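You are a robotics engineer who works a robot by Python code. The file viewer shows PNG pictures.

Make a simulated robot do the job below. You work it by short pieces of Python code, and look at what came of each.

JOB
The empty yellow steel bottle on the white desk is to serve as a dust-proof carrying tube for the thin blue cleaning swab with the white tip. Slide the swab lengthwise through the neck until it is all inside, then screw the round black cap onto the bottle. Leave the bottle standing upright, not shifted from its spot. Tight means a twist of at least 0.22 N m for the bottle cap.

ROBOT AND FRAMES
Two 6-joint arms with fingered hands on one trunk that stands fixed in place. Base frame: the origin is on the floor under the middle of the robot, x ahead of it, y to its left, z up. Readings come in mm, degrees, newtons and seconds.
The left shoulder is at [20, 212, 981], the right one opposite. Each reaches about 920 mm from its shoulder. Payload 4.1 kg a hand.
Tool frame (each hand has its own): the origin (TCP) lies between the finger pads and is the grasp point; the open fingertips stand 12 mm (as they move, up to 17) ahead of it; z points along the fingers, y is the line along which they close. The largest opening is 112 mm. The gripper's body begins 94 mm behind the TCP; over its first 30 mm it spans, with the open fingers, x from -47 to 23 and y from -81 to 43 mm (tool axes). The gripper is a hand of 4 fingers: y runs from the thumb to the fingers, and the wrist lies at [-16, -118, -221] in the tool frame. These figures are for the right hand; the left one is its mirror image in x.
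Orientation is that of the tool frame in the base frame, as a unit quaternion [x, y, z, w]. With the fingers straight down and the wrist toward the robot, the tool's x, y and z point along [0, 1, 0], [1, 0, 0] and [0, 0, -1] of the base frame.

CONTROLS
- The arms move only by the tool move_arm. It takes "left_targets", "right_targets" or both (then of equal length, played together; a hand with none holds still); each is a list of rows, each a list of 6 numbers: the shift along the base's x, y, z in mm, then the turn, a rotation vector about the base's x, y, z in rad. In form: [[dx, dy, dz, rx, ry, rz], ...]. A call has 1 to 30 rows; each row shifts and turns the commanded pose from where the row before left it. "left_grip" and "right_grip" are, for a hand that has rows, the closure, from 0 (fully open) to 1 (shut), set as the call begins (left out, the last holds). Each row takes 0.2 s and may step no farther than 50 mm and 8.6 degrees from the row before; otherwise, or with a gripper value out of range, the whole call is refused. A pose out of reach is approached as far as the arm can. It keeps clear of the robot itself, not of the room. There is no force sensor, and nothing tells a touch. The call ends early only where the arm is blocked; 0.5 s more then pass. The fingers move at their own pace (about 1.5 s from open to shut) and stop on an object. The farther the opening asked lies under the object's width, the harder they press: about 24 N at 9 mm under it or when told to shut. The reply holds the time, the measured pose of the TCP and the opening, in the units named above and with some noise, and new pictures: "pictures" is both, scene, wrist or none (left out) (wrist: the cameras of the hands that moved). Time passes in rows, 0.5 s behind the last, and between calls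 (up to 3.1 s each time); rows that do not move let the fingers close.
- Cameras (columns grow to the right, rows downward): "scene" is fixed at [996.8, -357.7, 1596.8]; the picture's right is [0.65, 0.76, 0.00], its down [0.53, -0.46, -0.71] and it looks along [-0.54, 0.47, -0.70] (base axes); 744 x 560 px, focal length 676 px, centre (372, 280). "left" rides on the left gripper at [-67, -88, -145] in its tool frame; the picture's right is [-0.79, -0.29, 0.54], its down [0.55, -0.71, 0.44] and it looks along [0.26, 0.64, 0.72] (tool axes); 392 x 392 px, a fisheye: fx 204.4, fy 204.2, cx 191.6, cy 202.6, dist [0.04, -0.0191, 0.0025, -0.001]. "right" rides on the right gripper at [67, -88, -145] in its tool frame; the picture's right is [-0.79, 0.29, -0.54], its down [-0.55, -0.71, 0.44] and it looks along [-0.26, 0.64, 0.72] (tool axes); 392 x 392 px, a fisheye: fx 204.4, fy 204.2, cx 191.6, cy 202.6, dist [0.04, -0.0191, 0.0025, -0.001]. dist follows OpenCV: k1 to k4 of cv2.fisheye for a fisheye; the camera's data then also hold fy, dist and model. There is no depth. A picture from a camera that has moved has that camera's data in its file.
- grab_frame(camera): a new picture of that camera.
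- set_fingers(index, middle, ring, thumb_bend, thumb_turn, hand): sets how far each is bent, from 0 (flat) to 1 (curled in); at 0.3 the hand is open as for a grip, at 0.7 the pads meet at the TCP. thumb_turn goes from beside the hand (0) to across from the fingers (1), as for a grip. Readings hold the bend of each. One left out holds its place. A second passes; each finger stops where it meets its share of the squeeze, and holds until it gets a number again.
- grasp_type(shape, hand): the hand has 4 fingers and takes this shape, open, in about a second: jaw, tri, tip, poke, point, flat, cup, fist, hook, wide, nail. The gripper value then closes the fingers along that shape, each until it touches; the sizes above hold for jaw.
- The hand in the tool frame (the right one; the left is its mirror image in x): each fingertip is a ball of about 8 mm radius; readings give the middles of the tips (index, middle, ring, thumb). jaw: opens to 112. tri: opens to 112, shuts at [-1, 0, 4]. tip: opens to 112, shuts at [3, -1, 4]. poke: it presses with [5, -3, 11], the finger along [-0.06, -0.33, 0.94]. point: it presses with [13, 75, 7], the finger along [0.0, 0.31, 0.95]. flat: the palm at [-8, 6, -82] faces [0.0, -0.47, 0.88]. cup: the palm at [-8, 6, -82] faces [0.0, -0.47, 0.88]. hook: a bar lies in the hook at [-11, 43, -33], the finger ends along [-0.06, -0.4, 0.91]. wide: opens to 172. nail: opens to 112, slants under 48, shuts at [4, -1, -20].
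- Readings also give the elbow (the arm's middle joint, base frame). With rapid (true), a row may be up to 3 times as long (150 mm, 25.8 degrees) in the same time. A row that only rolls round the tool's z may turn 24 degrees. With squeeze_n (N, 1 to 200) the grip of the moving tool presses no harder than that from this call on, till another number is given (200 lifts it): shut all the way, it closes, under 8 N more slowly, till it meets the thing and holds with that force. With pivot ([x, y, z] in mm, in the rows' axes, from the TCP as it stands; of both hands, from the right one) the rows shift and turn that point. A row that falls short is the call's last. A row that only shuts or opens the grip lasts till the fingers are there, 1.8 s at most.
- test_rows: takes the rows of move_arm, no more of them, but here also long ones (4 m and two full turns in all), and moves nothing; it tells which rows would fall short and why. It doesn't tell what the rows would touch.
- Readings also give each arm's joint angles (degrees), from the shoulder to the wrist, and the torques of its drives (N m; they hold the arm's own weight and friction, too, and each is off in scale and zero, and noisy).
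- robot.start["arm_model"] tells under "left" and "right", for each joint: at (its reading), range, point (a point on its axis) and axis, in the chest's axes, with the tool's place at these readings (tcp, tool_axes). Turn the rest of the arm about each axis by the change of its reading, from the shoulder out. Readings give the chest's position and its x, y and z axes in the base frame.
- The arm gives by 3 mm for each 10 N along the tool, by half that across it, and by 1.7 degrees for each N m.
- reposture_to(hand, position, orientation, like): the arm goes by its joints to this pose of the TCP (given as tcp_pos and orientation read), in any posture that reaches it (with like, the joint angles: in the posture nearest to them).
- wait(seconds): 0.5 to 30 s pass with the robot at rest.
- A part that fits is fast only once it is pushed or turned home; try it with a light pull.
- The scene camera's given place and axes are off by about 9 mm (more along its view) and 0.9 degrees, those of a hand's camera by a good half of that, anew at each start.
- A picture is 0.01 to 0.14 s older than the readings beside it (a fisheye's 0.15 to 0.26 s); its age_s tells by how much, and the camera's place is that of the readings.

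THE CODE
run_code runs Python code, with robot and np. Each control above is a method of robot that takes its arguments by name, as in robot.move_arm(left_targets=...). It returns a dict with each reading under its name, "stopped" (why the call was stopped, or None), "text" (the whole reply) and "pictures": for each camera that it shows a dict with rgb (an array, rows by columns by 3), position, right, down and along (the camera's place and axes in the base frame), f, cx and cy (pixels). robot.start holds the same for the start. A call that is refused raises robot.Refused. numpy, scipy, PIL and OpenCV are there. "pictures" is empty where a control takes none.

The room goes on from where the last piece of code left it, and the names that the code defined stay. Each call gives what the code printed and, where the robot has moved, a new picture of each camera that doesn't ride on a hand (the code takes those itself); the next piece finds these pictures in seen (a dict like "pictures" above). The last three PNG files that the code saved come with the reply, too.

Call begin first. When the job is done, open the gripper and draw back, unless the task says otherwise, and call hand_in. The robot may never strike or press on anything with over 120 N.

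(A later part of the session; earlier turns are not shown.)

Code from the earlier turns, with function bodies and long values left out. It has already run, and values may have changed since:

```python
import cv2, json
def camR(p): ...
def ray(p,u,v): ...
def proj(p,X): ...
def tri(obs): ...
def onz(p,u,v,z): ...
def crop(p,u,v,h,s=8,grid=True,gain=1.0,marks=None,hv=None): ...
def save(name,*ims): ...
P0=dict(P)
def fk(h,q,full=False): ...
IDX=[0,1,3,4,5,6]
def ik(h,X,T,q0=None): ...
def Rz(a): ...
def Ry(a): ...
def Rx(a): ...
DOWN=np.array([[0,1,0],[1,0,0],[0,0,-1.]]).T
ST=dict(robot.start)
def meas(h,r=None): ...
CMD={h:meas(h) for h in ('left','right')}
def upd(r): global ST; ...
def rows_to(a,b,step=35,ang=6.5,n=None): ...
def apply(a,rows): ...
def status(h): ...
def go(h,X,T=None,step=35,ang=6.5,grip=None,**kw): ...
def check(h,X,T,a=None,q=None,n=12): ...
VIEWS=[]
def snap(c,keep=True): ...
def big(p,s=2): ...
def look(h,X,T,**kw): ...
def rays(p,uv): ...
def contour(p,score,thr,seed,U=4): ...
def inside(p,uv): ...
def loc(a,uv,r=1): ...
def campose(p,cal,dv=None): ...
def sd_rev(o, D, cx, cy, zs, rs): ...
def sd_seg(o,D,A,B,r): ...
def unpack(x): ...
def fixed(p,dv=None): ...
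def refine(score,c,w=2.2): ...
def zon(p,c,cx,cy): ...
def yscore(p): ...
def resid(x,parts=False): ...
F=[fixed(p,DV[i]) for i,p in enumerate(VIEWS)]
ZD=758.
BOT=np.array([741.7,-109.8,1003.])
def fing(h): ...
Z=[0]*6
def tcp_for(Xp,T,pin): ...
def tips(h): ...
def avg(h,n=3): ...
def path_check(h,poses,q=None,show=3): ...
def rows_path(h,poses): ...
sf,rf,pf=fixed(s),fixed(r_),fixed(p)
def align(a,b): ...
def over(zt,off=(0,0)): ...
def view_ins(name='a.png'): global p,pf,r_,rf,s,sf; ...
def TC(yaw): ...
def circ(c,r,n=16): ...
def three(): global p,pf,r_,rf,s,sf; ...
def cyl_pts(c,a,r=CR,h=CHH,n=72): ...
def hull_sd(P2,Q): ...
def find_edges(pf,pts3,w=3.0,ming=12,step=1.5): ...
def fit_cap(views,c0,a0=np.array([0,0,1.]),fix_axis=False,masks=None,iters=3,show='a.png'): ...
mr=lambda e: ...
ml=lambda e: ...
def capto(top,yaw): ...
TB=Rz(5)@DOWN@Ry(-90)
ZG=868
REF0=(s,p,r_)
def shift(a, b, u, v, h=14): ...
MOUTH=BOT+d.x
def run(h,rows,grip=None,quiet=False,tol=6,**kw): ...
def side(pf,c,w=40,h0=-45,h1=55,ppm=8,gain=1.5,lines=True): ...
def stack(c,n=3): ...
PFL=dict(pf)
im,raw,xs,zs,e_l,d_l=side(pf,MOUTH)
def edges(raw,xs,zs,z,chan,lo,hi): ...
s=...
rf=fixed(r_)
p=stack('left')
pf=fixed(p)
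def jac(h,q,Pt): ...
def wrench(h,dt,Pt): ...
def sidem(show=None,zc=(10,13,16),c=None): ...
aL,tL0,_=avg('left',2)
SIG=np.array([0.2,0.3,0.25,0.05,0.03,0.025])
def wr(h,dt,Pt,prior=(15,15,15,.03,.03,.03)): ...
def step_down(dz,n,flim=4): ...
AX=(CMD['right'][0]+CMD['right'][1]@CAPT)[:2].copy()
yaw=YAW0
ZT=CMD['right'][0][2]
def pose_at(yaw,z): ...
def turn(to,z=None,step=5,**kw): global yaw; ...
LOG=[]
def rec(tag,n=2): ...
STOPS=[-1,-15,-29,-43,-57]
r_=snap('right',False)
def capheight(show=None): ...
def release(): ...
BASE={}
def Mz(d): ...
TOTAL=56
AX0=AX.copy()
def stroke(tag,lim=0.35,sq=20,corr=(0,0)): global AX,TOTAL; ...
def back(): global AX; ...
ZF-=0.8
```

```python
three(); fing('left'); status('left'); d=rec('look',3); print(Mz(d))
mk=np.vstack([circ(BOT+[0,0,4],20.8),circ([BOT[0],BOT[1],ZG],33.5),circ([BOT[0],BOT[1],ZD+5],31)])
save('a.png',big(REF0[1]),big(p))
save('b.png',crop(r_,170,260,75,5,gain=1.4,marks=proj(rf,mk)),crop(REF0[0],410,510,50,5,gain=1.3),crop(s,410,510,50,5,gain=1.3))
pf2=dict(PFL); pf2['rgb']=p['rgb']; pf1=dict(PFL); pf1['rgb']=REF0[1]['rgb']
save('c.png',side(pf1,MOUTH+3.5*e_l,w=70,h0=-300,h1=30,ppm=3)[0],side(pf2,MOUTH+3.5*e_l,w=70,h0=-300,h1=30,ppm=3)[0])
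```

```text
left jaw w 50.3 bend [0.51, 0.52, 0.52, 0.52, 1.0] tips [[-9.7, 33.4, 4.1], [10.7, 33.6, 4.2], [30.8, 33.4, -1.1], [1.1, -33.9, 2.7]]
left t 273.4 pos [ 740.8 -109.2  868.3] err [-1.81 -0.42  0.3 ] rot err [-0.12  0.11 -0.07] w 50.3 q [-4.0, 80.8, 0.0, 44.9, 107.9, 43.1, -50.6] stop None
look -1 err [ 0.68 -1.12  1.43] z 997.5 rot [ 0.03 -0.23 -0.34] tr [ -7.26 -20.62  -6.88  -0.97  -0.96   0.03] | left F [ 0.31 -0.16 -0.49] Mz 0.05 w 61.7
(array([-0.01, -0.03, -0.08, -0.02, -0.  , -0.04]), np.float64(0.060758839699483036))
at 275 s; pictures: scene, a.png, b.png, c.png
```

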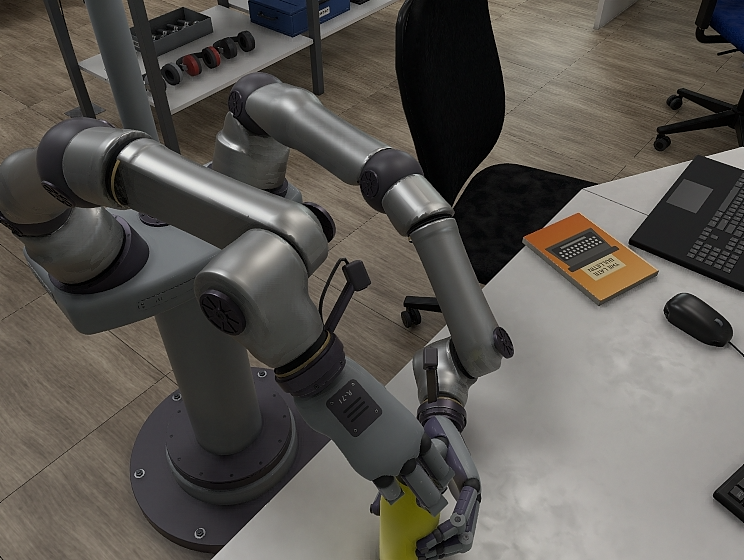

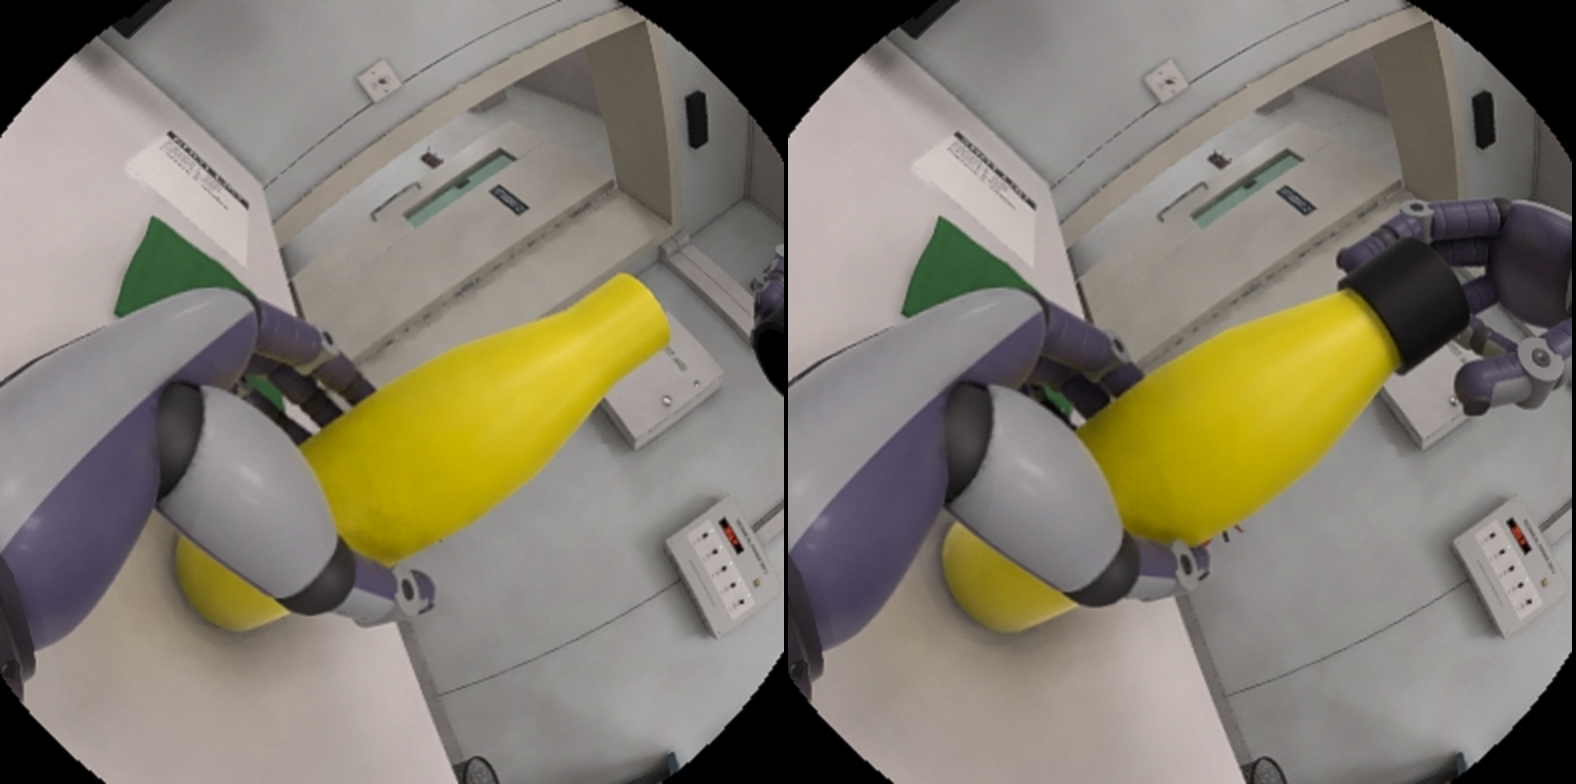

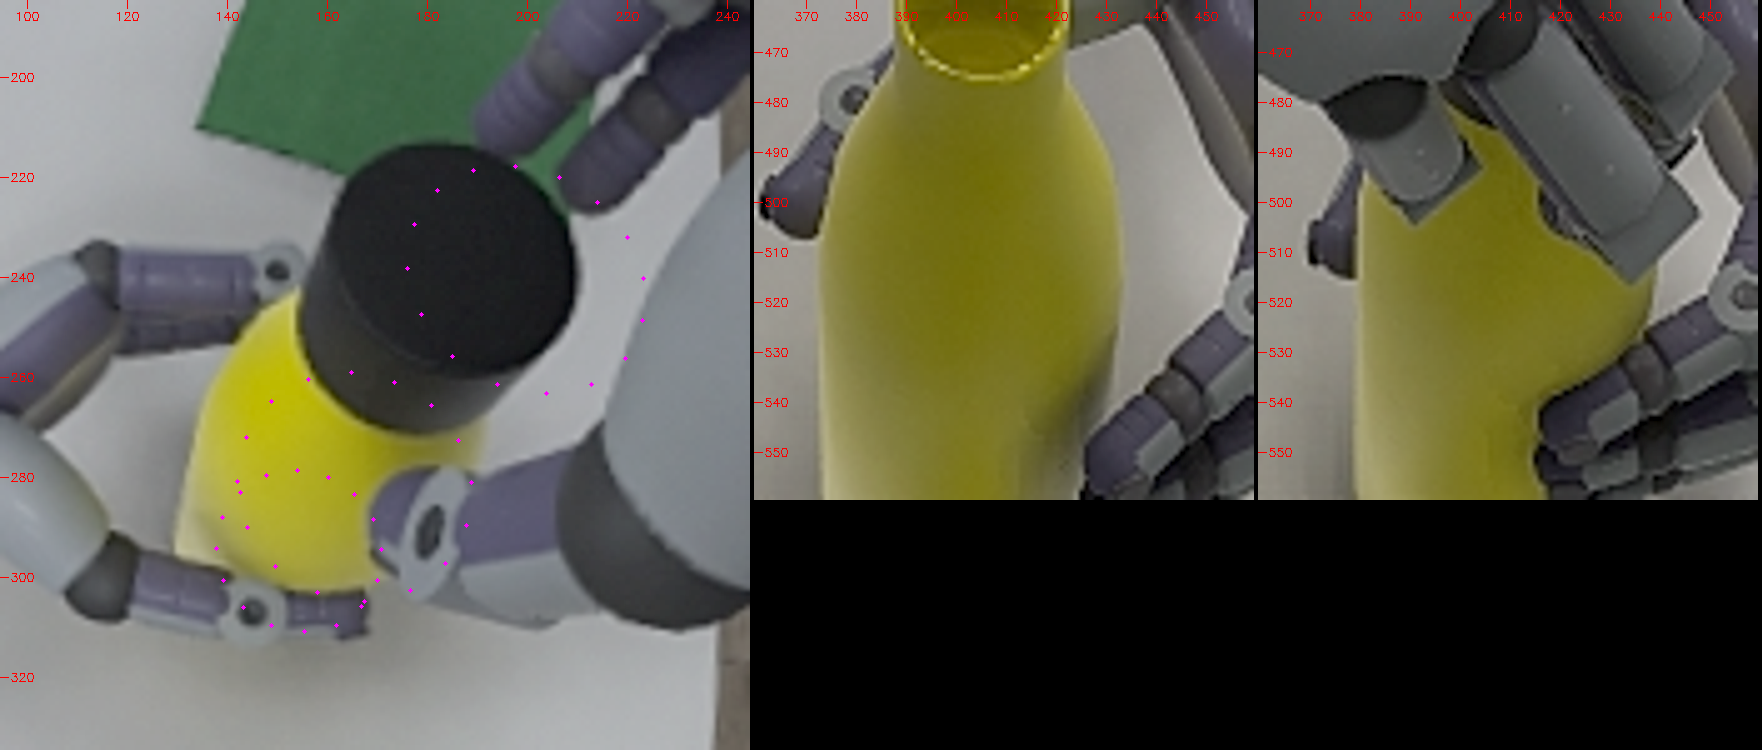

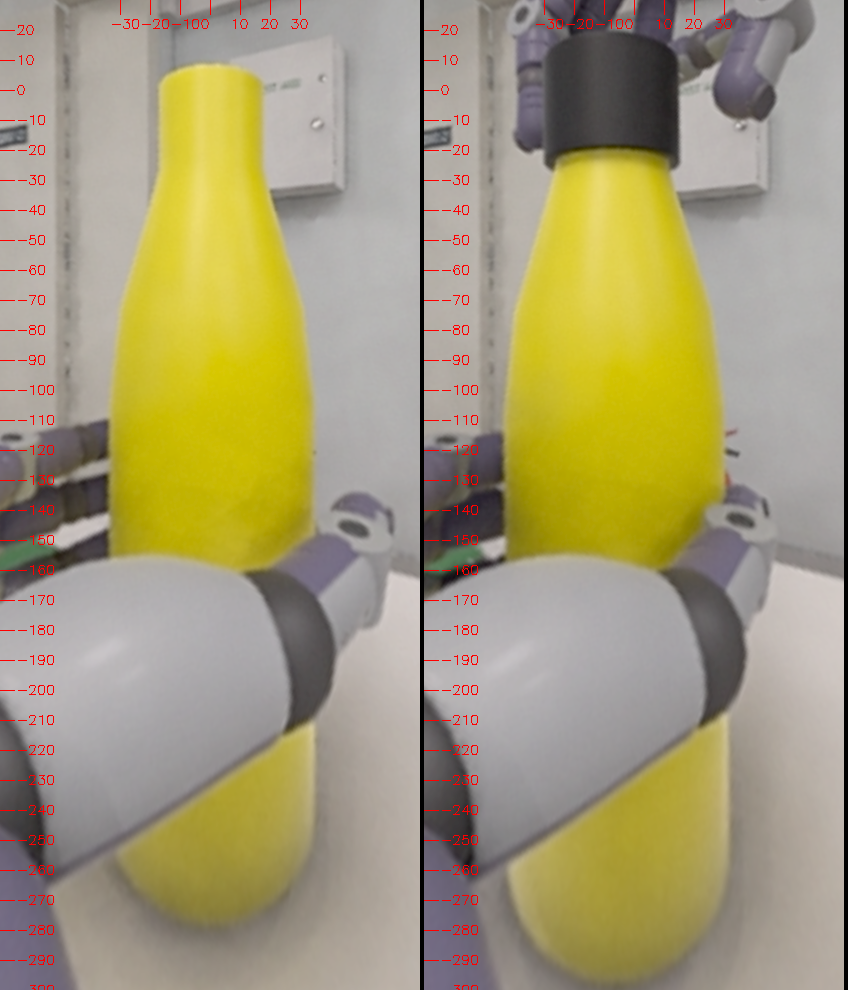

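```python
r_=stack('right'); rf=fixed(r_)
def cap_at(rf,guess,ztop=1006.8,mask=None,show='a.png'):
    c,a=fit_cap([rf],np.r_[guess,ztop],fix_axis=True,masks=[mask],show=show); o=rf['position']
    return o+(c-o)*(o[2]-ztop)/(o[2]-c[2])
cn=cap_at(rf,[745,-98]); print(cn,AX0,meas('right')[0],CMD['right'][0])
```

```text
cap top [ 739.02  -96.76 1010.43] lean deg [0. 0.] med res 0.126094674268046 [116]
[ 741.27  -97.21 1006.8 ] [ 741.66 -108.94] [ 740.5 -109.8  997.5] [ 739.82 -108.68  996.07]
at 275 s; pictures: a.png
```

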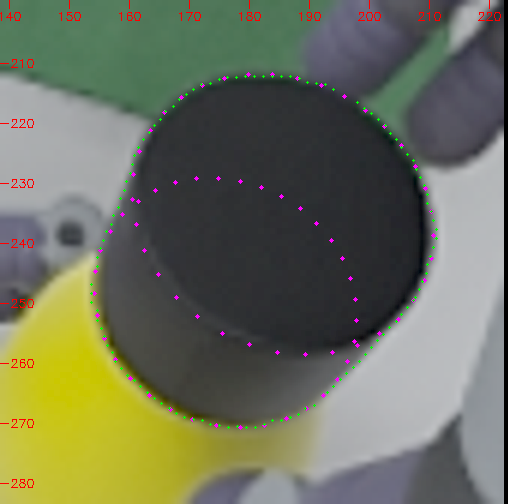

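```python
run('left',[[0,0,1.5,0,0,0]]+[[0.2,-3,0,0,0,0]]*4+[[0,0,-1.5,0,0,0],Z]); a,t,f=avg('left',2); print(a,t-tL0)
run('left',[Z,Z,Z],grip=0.28); upd(robot.wait(seconds=1)); fing('left')
r_=stack('right'); rf=fixed(r_); mk=lambda e:(e[:,1]<262)&~((e[:,0]>218)&(e[:,1]>235))
cn=cap_at(rf,[741.5,-109],mask=mk); print(cn,meas('right')[0])
s=snap('scene',False); save('b.png',crop(REF0[0],410,510,50,6,gain=1.3),crop(s,410,510,50,6,gain=1.3))
def scene_body(s):
    a=yscore(s); out=[]
    for v in (520,530,540,550):
        row=a[v-2:v+3].mean(0); g=np.gradient(cv2.resize(row[None,360:400].astype(np.float32),None,fx=8,fy=1,interpolation=cv2.INTER_CUBIC)[0]); 
        gg=s['rgb'][v-2:v+3,360:400].astype(np.float32).mean((0,2)); g2=np.gradient(cv2.resize(gg[None],None,fx=8,fy=1,interpolation=cv2.INTER_CUBIC)[0])
        out.append((360+g.argmax()/8,360+g2.argmin()/8))
    return np.array(out).T
print(scene_body(P0['scene'])); print(scene_body(s))
```

```text
left t 276.9 pos [ 742.9 -121.1  868.5] err [-0.51 -0.32  0.5 ] rot err [-0.06  0.05 -0.13] w 50.6 q [-5.1, 81.8, 0.0, 43.4, 108.2, 42.1, -50.2] stop None
[ 742.8  -121.15  868.45] [-0.4   0.28 -0.04 -0.06 -0.14  0.01  0.01]
left t 279.6 pos [ 742.8 -121.2  868.3] err [-0.61 -0.42  0.3 ] rot err [ 0.05  0.17 -0.13] w 81.3 q [-5.1, 81.7, 0.0, 43.5, 108.1, 42.0, -50.1] stop None
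left jaw w 81.3 bend [0.41, 0.41, 0.41, 0.41, 0.99] tips [[-10.0, 46.8, 2.9], [10.7, 48.3, 3.9], [33.2, 47.5, 0.1], [-0.2, -49.4, 3.6]]
cap top [ 736.66 -108.03 1010.42] lean deg [0. 0.] med res 0.10312311140101826 [60]
[ 738.85 -108.79 1006.8 ] [ 740.6 -109.8  997.5]
[[372.5  373.38 373.38 373.38]
 [373.38 374.12 374.38 375.38]]
[[372.38 372.38 372.5  372.5 ]
 [373.25 373.5  374.12 374.12]]
at 281 s; pictures: scene, a.png, b.png
```

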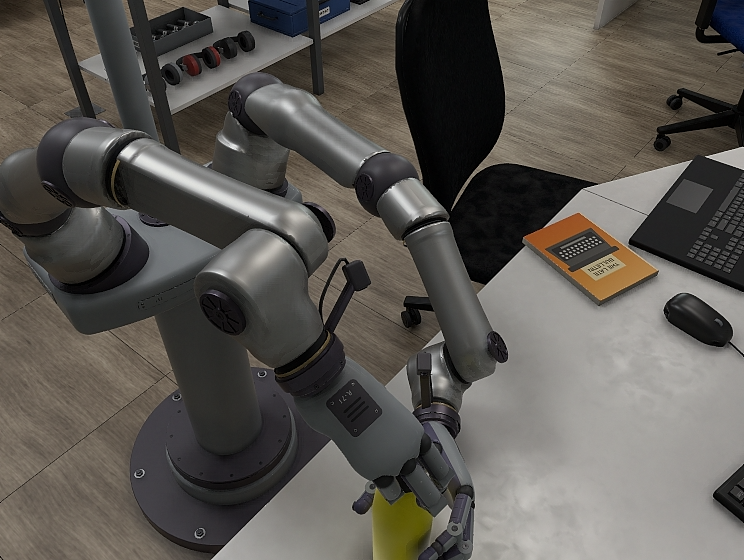

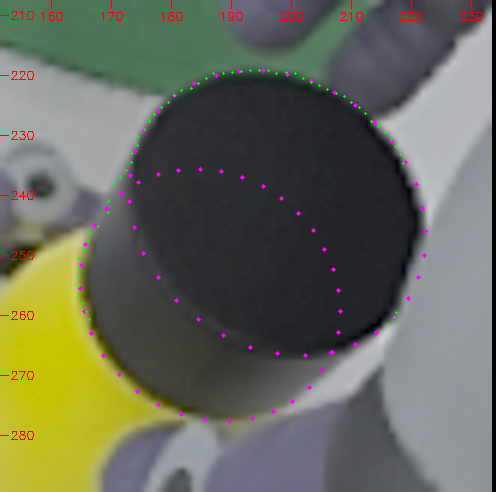

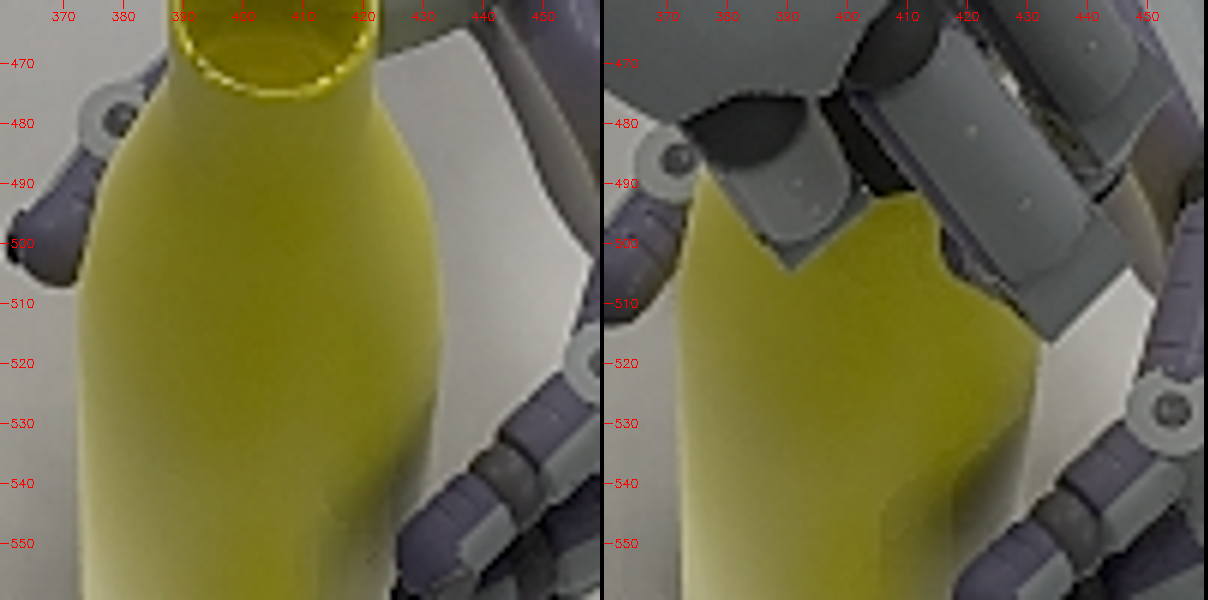

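```python
go('left',[740.9,-106.2,ZG],TB,step=5); a,t,f=avg('left',3); tLfree=t; print(a,t)
for sq in (5,12,20): run('left',[Z,Z],grip=1.0,squeeze_n=sq,quiet=True)
run('left',[[1.3,0,0,0,0,0],Z]); a,tL0,f=avg('left',4); fing('left'); print(a,tL0)
r_=stack('right'); rf=fixed(r_); cn=cap_at(rf,[741.5,-109],mask=mk); print(cn,meas('right')[0],CMD['right'][0]); PFL=fixed(stack('left'))
capheight('b.png');
```

```text
left t 281.6 pos [ 740.  -106.7  867.9] err [-0.9 -0.5 -0.1] rot err [ 0.05  0.17 -0.13] w 81.3 q [-3.7, 80.4, 0.0, 45.7, 107.9, 43.3, -50.9] stop None
[ 740.   -106.47  867.93] [ -9.33 -27.47  -0.07  -6.77   1.1    1.35  -0.03]
left t 286.8 pos [ 741.4 -107.3  868.1] err [-0.8 -1.1  0.1] rot err [-0.01  0.23 -0.07] w 58.0 q [-3.8, 80.6, 0.0, 45.0, 107.5, 43.2, -50.2] stop None
left jaw w 58.0 bend [0.5, 0.5, 0.49, 0.49, 1.0] tips [[-9.0, 35.9, 4.2], [11.2, 36.8, 4.0], [33.3, 37.2, 0.1], [0.1, -41.0, 2.3]]
[ 741.4 -107.3  868.1] [ -8.99 -27.85  -0.05  -6.97   1.21   1.19  -0.01]
cap top [ 737.29 -106.96 1010.43] lean deg [-0. -0.] med res 0.12429235028872654 [66]
[ 739.5  -107.69 1006.8 ] [ 740.5 -109.8  997.5] [ 739.82 -108.68  996.07]
cap lower edge -23.5 bottle x -1.29 widths 39.33 50.79
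at 289 s; pictures: scene, a.png, b.png
```

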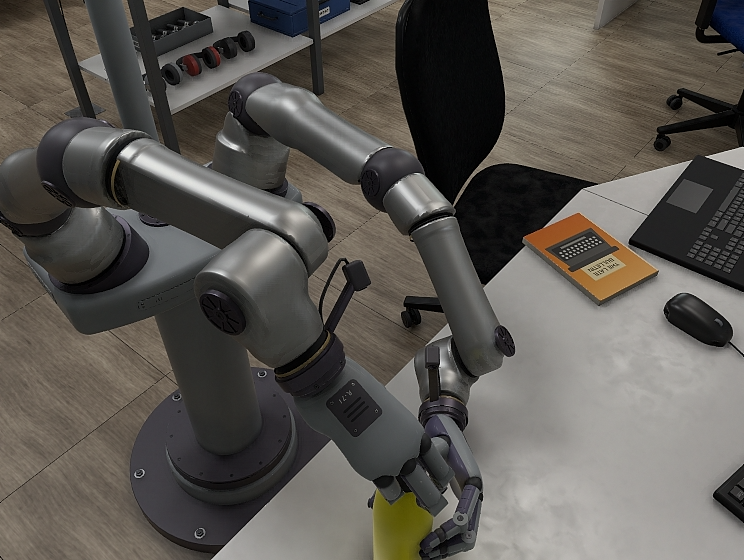

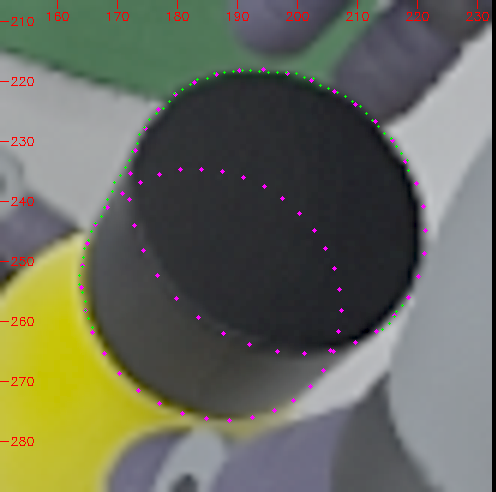

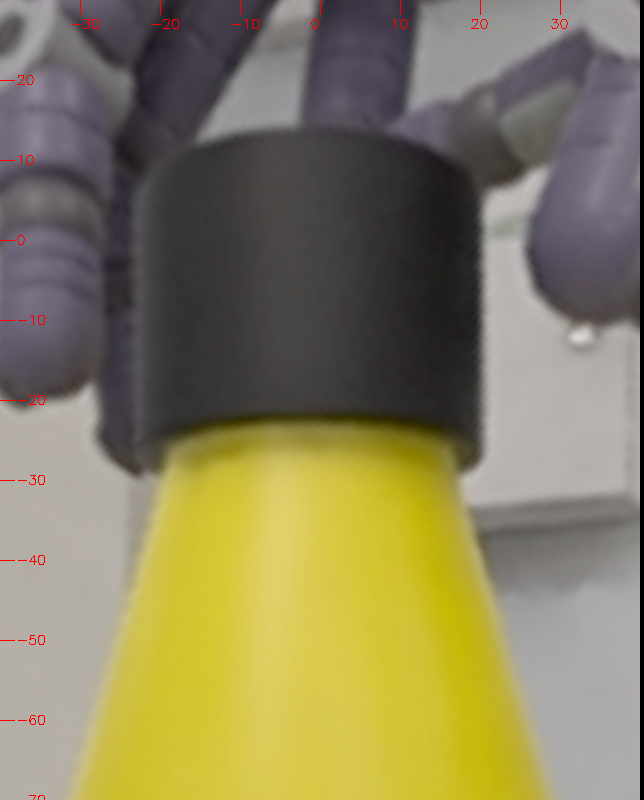

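```python
from scipy.interpolate import CubicSpline
ys=sorted(BASE); BS=CubicSpline(ys,np.array([BASE[y]['tr'] for y in ys]))
def Mz(d):
    J=jac('right',d['q'],np.array([AX[0],AX[1],995.])); pr=np.array([15,15,15,.08,.08,1])
    A=np.vstack([J/SIG[:,None],np.diag(1/pr)]); w=np.linalg.lstsq(A,np.r_[(d['tr']-BS(d['yaw']))[IDX]/SIG,np.zeros(6)],rcond=None)[0]
    return w,np.sqrt(np.linalg.inv(A.T@A)[5,5])
AX=np.array([740.3,-107.8]); turn(-8,ZF-1.5)
d=rec('free',3); print(Mz(d))
run('right',[Z],grip=1.0,squeeze_n=8,quiet=True); run('right',[Z],grip=1.0,squeeze_n=22,quiet=True); run('right',[[0,0,-1,0,0,0]],quiet=True)
d=rec('grip',3); print(Mz(d))
for y in range(-13,-54,-5):
    turn(y); d=rec('s6',3); w,sdv=Mz(d); print('    F',w[:3],'Mz',round(w[5],2),'left w',ST['left_grip_width'])
    if w[5]<-0.44 or np.linalg.norm(w[:3])>15: break
fing('right'); fing('left'); capheight('a.png');
```

```text
free -8 err [ 0.1  -0.38  1.06] z 995.6 rot [ 0.26 -0.27  0.2 ] tr [ -7.23 -19.98  -7.11  -1.06  -0.93   0.01] | left F [ 0.04 -0.05  0.13] Mz -0.02 w 61.7
(array([ 0.01,  0.22, -0.2 , -0.  ,  0.01,  0.03]), np.float64(0.058954775907920774))
grip -8 err [1.97 0.45 2.13] z 995.7 rot [ 0.22 -0.2   0.1 ] tr [ -6.56 -18.61  -6.04  -0.88  -0.31  -0.08] | left F [0.2  0.27 0.06] Mz 0.12 w 34.2
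(array([-1.58, -0.23, -2.31,  0.02,  0.01,  0.05]), np.float64(0.05895116302428748))
s6 -13 err [ 0.78 -0.74  0.93] z 994.5 rot [ 0.19 -0.2   0.23] tr [ -6.45 -19.16  -6.22  -1.04  -0.39   0.01] | left F [ 0.57  0.96 -0.79] Mz 0.14 w 34.0
    F [-1.29 -0.44 -1.49] Mz -0.05 left w 57.7
s6 -18 err [ 0.89 -0.72  0.93] z 994.5 rot [ 0.17 -0.27  0.49] tr [ -5.34 -19.26  -6.68  -1.31  -0.29   0.11] | left F [-0.29  2.43 -1.15] Mz 0.08 w 33.5
    F [-0.02 -1.68 -1.53] Mz -0.2 left w 56.6
s6 -23 err [0.21 0.03 1.76] z 995.3 rot [ 0.23 -0.22  0.74] tr [ -4.52 -18.71  -6.42  -1.25   0.01   0.16] | left F [-0.86  2.9  -1.27] Mz 0.16 w 33.2
    F [ 0.28 -2.28 -2.56] Mz -0.27 left w 56.7
s6 -28 err [ 0.29 -0.04  1.83] z 995.4 rot [ 0.26 -0.19  0.75] tr [ -4.31 -18.59  -6.46  -1.36   0.11   0.24] | left F [-1.37  3.07 -1.37] Mz 0.2 w 32.8
    F [ 1.14 -2.37 -2.67] Mz -0.39 left w 56.4
s6 -33 err [-0.11 -0.2   1.8 ] z 995.4 rot [-0.07 -0.13  0.76] tr [ -4.46 -18.91  -6.48  -1.33   0.19   0.23] | left F [-1.    2.98 -1.42] Mz 0.13 w 32.8
    F [ 0.72 -2.29 -2.34] Mz -0.35 left w 56.3
s6 -38 err [ 0.12 -0.58  1.93] z 995.5 rot [ 0.32 -0.11  0.73] tr [ -3.73 -18.3   -6.1   -1.32   0.48   0.26] | left F [-1.06  3.45 -1.47] Mz 0.28 w 32.5
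    F [ 1.08 -2.79 -3.52] Mz -0.44 left w 56.2
s6 -43 err [-0.1   0.94  1.43] z 995.0 rot [ 0.34 -0.19  0.87] tr [ -3.76 -18.93  -6.16  -1.4    0.59   0.32] | left F [-0.97  3.7  -1.69] Mz 0.38 w 32.4
    F [ 0.76 -2.89 -3.  ] Mz -0.5 left w 56.3
right tri w 32.4 bend [0.58, 0.58, 1.0, 0.58, 1.0] tips [[7.7, 23.8, 3.8], [-11.2, 24.0, 5.3], [-27.5, -25.0, -63.2], [-1.1, -26.5, 3.2]]
left jaw w 56.3 bend [0.5, 0.5, 0.49, 0.49, 1.0] tips [[-7.9, 36.1, 5.2], [10.7, 35.0, 5.6], [32.1, 37.3, 1.3], [0.1, -38.0, 2.5]]
cap lower edge -21.81 bottle x -4.02 widths 40.79 52.46
at 311 s; pictures: scene, a.png
```

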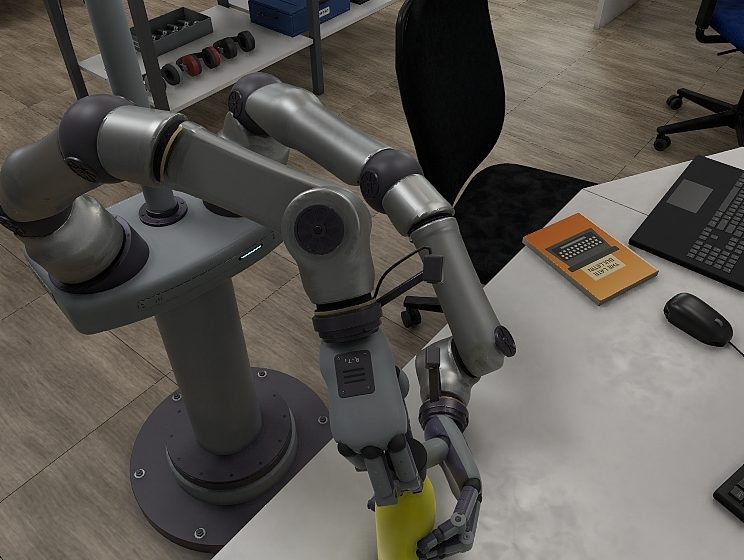

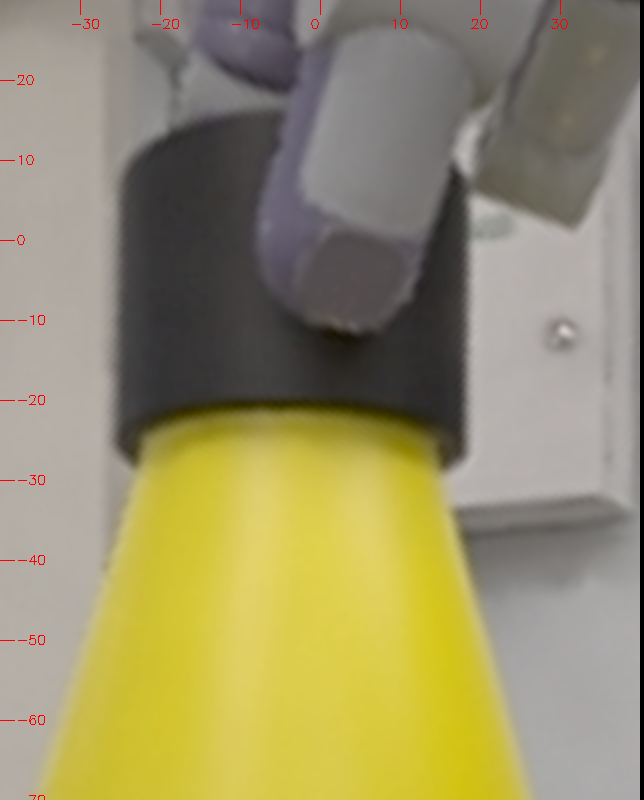

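```python
turn(-39); d=rec('ease',2); print(Mz(d)); im0=capheight()
for i in range(3):
    run('right',[[0,0,1.5,0,0,0]],quiet=True); d=rec('pull',2); w,_=Mz(d); print(w)
    if w[2]>2.5: break
im1=capheight()
run('right',[[0,0,-1.5*(i+1)+1.0,0,0,0]],quiet=True); d=rec('down',2); print(Mz(d))
run('right',[Z,Z],grip=0.4,quiet=True); upd(robot.wait(seconds=.5)); fing('right')
go('right',CMD['right'][0]+[-3,-3,38],step=10)
save('a.png',im0,im1)
r_=stack('right'); rf=fixed(r_); cn=cap_at(rf,[741.5,-106],ztop=1006,show='b.png'); print(cn,meas('right')[0],CMD['right'][0])
```

```text
ease -39 err [-0.31 -0.24  1.83] z 995.4 rot [ 0.1  -0.4   0.54] tr [ -4.03 -18.68  -6.52  -1.4    0.46   0.28] | left F [-1.39  3.41 -1.6 ] Mz 0.54 w 32.1
(array([ 0.98, -2.66, -2.75, -0.04,  0.01, -0.46]), np.float64(0.05117544065056219))
cap lower edge -21.84 bottle x -4.08 widths 40.83 52.42
pull -39 err [-0.51  0.21  0.43] z 995.5 rot [ 0.   -0.43  0.38] tr [ -5.1  -20.    -6.89  -1.57   0.24   0.27] | left F [-0.08  2.92 -1.74] Mz 0.31 w 33.1
[ 0.22 -2.05 -0.66 -0.05 -0.   -0.41]
pull -39 err [ 0.39  0.06 -0.97] z 995.6 rot [ 0.21 -0.08  0.43] tr [ -6.54 -21.84  -8.3   -1.89  -0.13   0.24] | left F [-0.07  1.65 -2.28] Mz 0.53 w 32.6
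[-0.37 -1.35  2.65 -0.04  0.01 -0.3 ]
cap lower edge -21.64 bottle x -3.35 widths 40.71 52.42
down -39 err [0.19 0.11 0.33] z 994.9 rot [ 0.17 -0.16  0.53] tr [ -5.17 -19.16  -6.33  -1.35   0.34   0.1 ] | left F [ 0.14  2.   -2.36] Mz 0.55 w 32.6
(array([-0.74, -1.89, -1.74, -0.03,  0.  , -0.24]), np.float64(0.05089572546335652))
right tri w 67.6 bend [0.46, 0.46, 0.94, 0.46, 0.99] tips [[10.5, 40.6, 4.5], [-11.5, 40.7, 4.3], [-26.9, -21.9, -45.0], [-0.2, -42.8, 3.8]]
right t 321.5 pos [ 736.2 -109.4 1032. ] err [ 0.19  0.06 -0.57] rot err [ 0.04 -0.13  0.  ] w 67.6 q [-22.9, 52.4, 0.0, 53.3, -51.8, 57.8, 82.6] stop None
cap top [ 744.38 -110.06  994.55] lean deg [0. 0.] med res 0.2289374914516975 [28]
[ 740.83 -105.46 1006.  ] [ 736.2 -109.4 1032. ] [ 736.01 -109.46 1032.57]
at 322 s; pictures: scene, a.png, b.png
```

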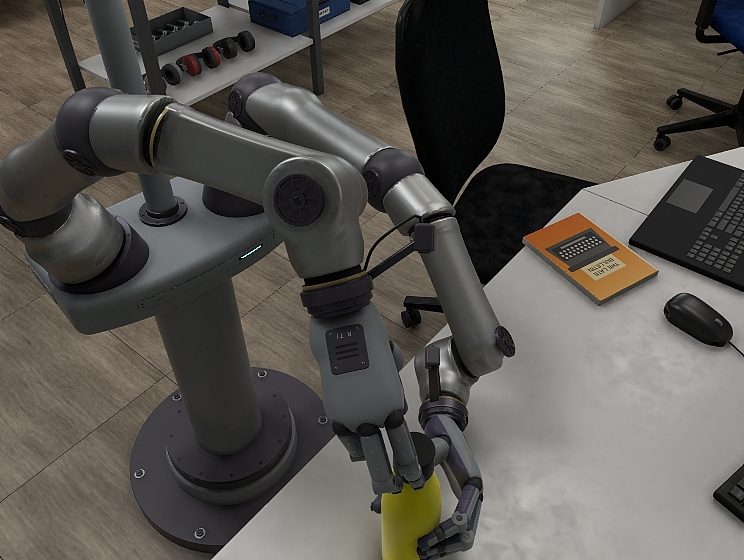

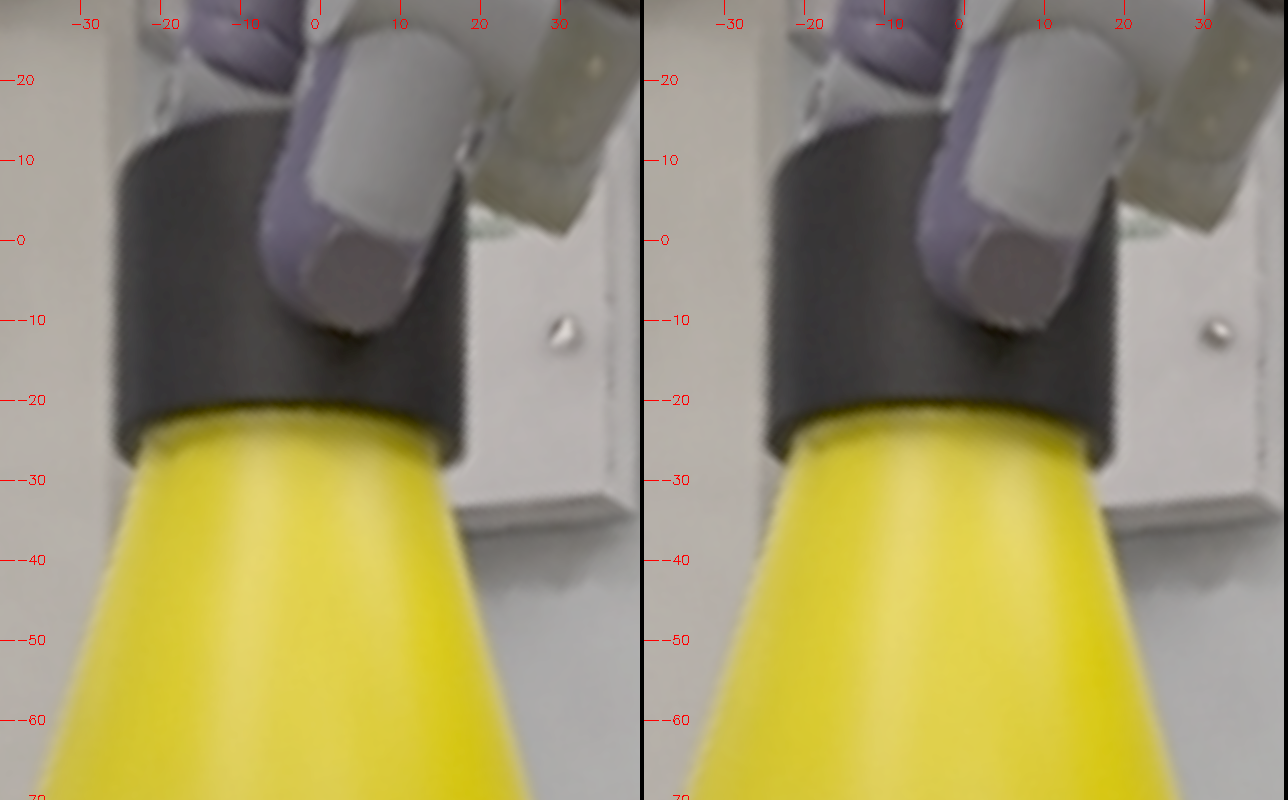

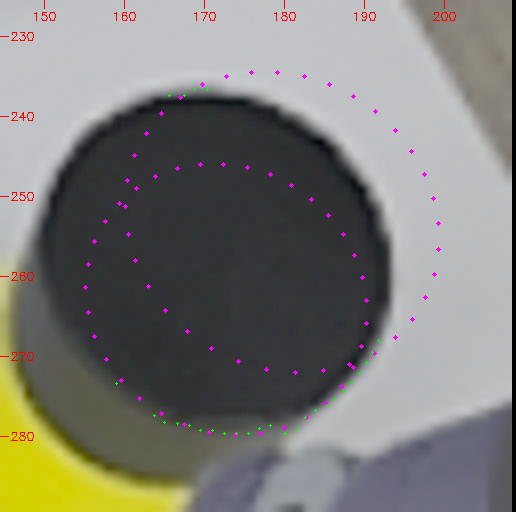

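```python
go('right',CMD['right'][0]+[-30,-20,15],step=15); XV=np.array([610,-230,1000.]); TV=Rz(-10)@DOWN@Ry(35)
go('right',[640,-200,1050],Rz(-20)@DOWN@Ry(28),step=25); go('right',XV,TV,step=20); upd(robot.wait(seconds=.5)); fing('left'); status('left')
three()
save('a.png',crop(VIEWS[12],135,200,50,5,hv=70),crop(r_,135,200,50,5,hv=70),crop(s,410,490,50,5,hv=70,gain=1.3))
pf2=dict(PFL); pf2['rgb']=p['rgb']; pf1=fixed(REF0[1])
save('b.png',side(pf1,MOUTH+3.5*e_l,w=70,h0=-300,h1=30,ppm=3)[0],side(pf,MOUTH+3.5*e_l,w=70,h0=-300,h1=30,ppm=3)[0],side(F[12],BOT,w=70,h0=-300,h1=30,ppm=3)[0],side(rf,BOT,w=70,h0=-300,h1=30,ppm=3)[0])
```

```text
right t 322.6 pos [ 706.2 -130.  1047.6] err [ 0.19 -0.54  0.03] rot err [ 0.1  -0.23 -0.11] w 67.6 q [-22.6, 43.9, 0.0, 66.7, -54.5, 54.6, 87.1] stop None
right t 324.0 pos [ 641.2 -201.9 1049.5] err [ 1.2 -1.9 -0.5] rot err [ 0.24 -0.07 -0.06] w 67.6 q [-10.2, 23.9, 0.0, 93.1, -34.0, 23.6, 58.3] stop None
right t 325.3 pos [ 611.  -229.8 1002.2] err [1.  0.2 2.2] rot err [-0.17 -0.41 -0.  ] w 67.6 q [0.2, 24.1, 0.0, 90.4, 15.1, 23.4, 2.2] stop None
left jaw w 50.3 bend [0.53, 0.53, 0.52, 0.51, 1.0] tips [[-9.0, 32.1, 4.2], [10.9, 32.4, 4.1], [31.0, 32.4, 0.2], [0.1, -35.7, 4.6]]
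left t 325.8 pos [ 742.3 -106.4  868.3] err [ 0.1 -0.2  0.3] rot err [-0.06  0.05 -0.13] w 50.3 q [-3.8, 80.7, 0.0, 44.9, 107.6, 43.3, -50.3] stop None
at 326 s; pictures: scene, a.png, b.png
```

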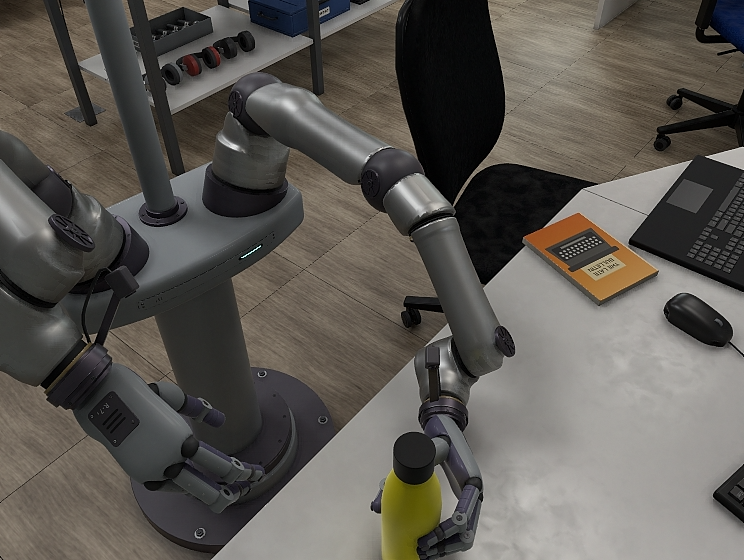

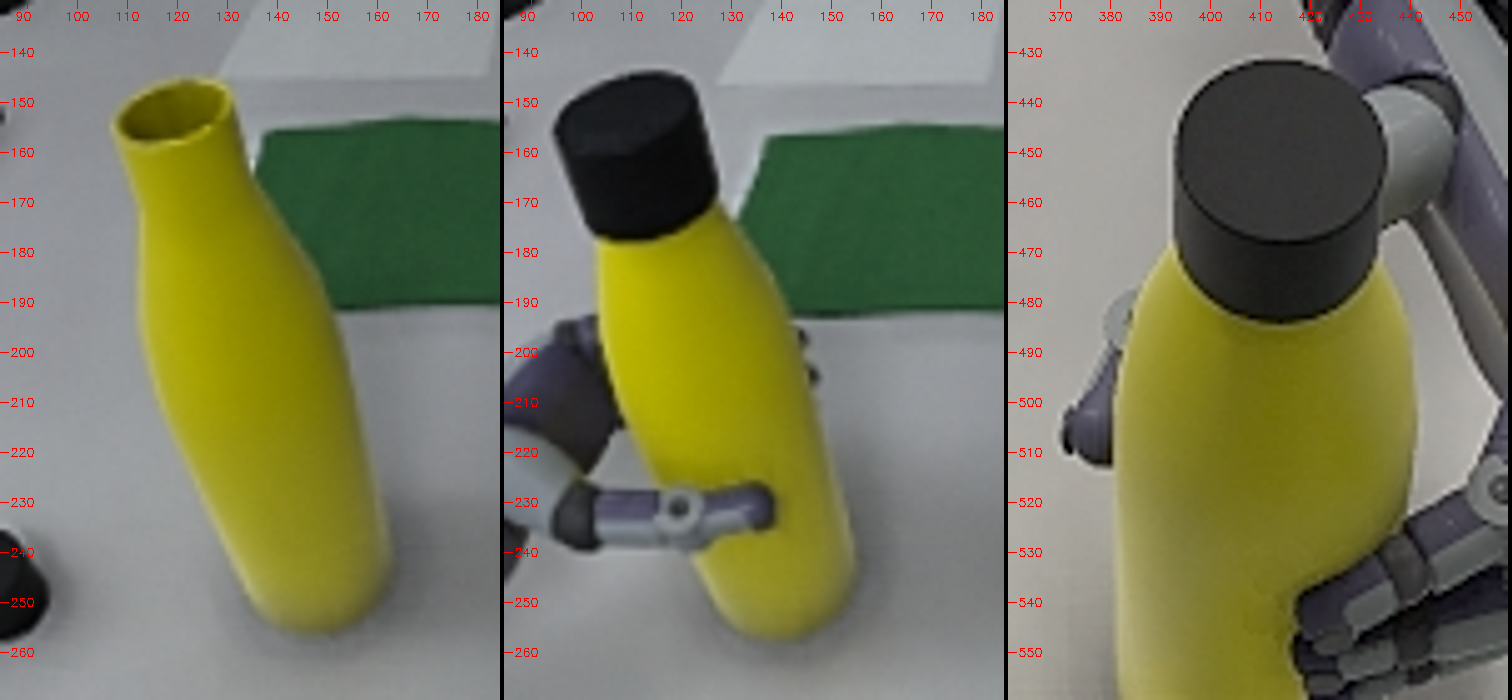

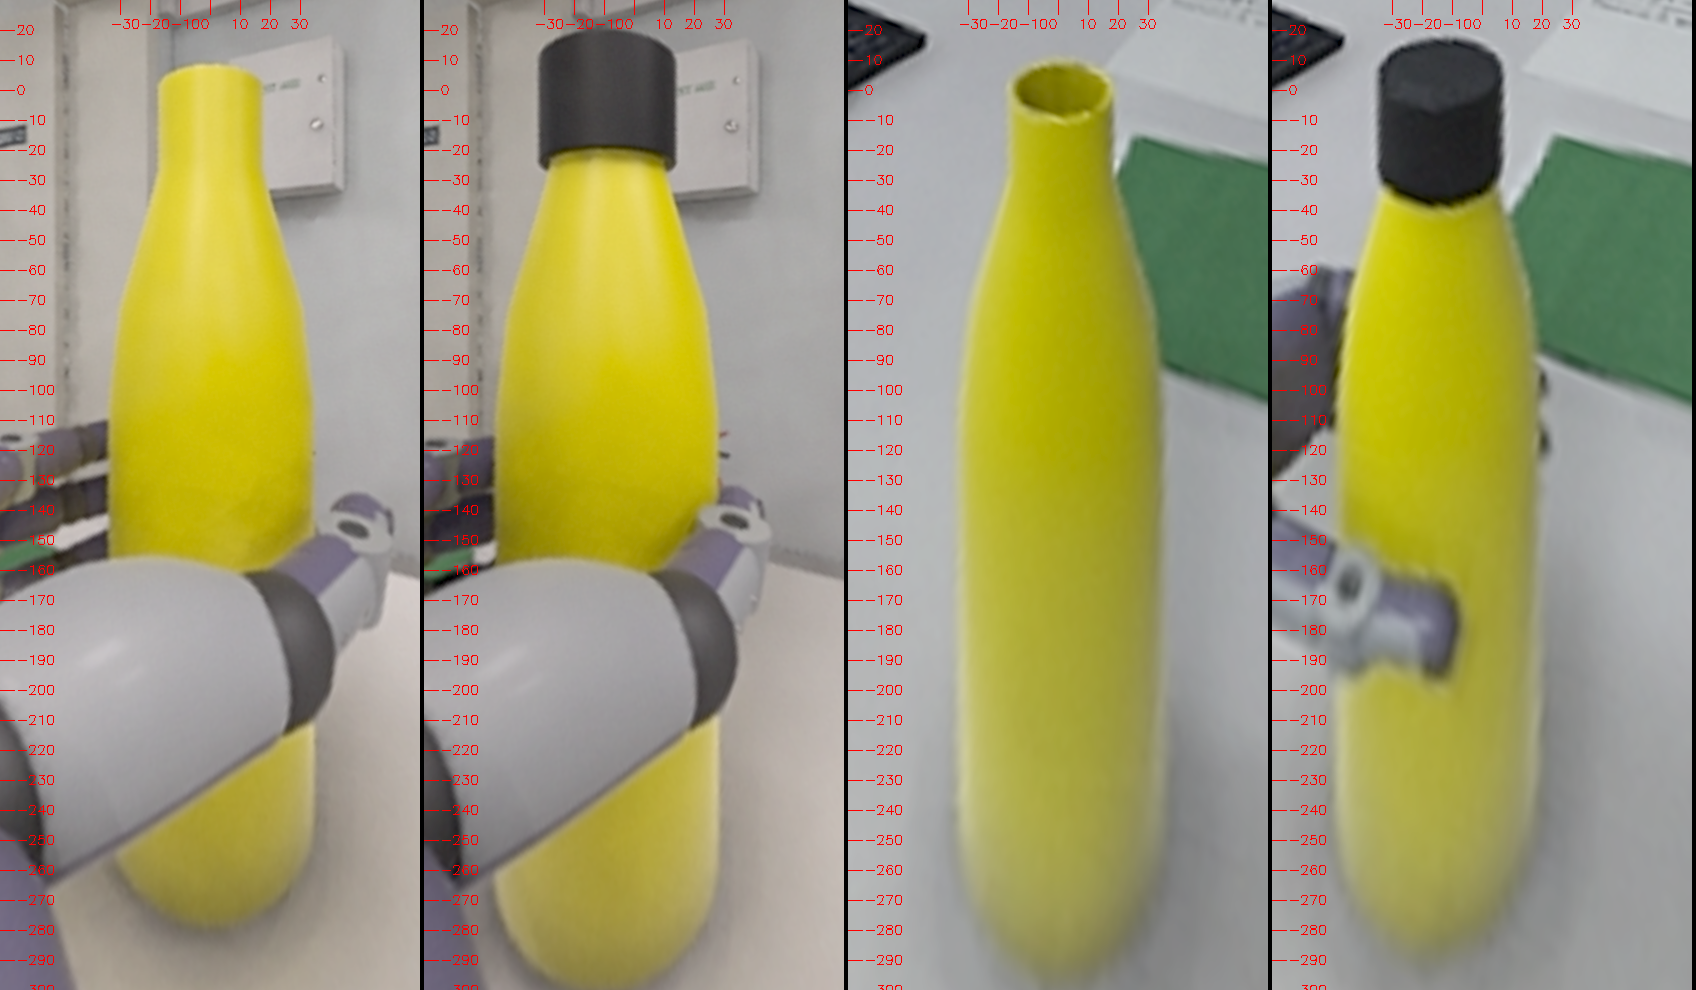

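```python
def locate(guess,show=None):
    global s,r_,sf,rf
    s=stack('scene',2); r_=stack('right',2); sf,rf=fixed(s),fixed(r_)
    c,a=fit_cap([sf,rf],np.r_[guess,1006.],fix_axis=True,iters=4,show=show); return c
g,e=tri([(fixed(s),413.7,449.5),(rf,109,152)]); print(g,e)
c=locate(g[:2],'a.png'); dxy=BOT[:2]-c[:2]; print('move',dxy)
assert np.linalg.norm(dxy)<22
run('left',[[0,0,1.5,0,0,0]]+[[dxy[0]/5,dxy[1]/5,0,0,0,0]]*5+[[0,0,-1.5,0,0,0],Z]); upd(robot.wait(seconds=.5))
c=locate(BOT[:2]); print('held',c[:2]-BOT[:2])
run('left',[Z,Z,Z],grip=0.28); upd(robot.wait(seconds=1)); fing('left')
c=locate(BOT[:2],'b.png'); print('free',c[:2]-BOT[:2]); print(scene_body(P0['scene'])); print(scene_body(s))
```

```text
[ 739.71  -95.48 1005.78] [0.42 0.42]
cap top [ 739.67  -95.54 1006.27] lean deg [-0.  0.] med res 0.39653334708572174 [101, 71]
move [  2.03 -14.26]
left t 327.9 pos [ 744.2 -121.4  868.2] err [-0.03 -0.94  0.2 ] rot err [ 0.05  0.06 -0.13] w 50.1 q [-5.1, 81.9, 0.0, 42.8, 107.7, 41.9, -49.5] stop None
cap top [ 742.24 -111.7  1006.47] lean deg [-0.  0.] med res 0.4205817350154746 [101, 72]
held [ 0.54 -1.9 ]
left t 330.2 pos [ 744.2 -121.3  868.1] err [-0.03 -0.84  0.1 ] rot err [ 0.16  0.18 -0.13] w 81.8 q [-5.1, 81.9, 0.0, 42.8, 107.6, 41.9, -49.4] stop None
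left jaw w 81.8 bend [0.42, 0.41, 0.41, 0.4, 0.99] tips [[-10.3, 47.0, 4.7], [11.0, 48.0, 4.3], [32.5, 47.7, -0.2], [0.1, -49.1, 4.0]]
cap top [ 740.34 -106.98 1006.22] lean deg [-0.  0.] med res 0.3721688192072534 [103, 72]
free [-1.36  2.82]
[[372.5  373.38 373.38 373.38]
 [373.38 374.12 374.38 375.38]]
[[374.38 374.38 374.38 374.38]
 [374.88 375.12 376.38 376.38]]
at 331 s; pictures: scene, a.png, b.png
```

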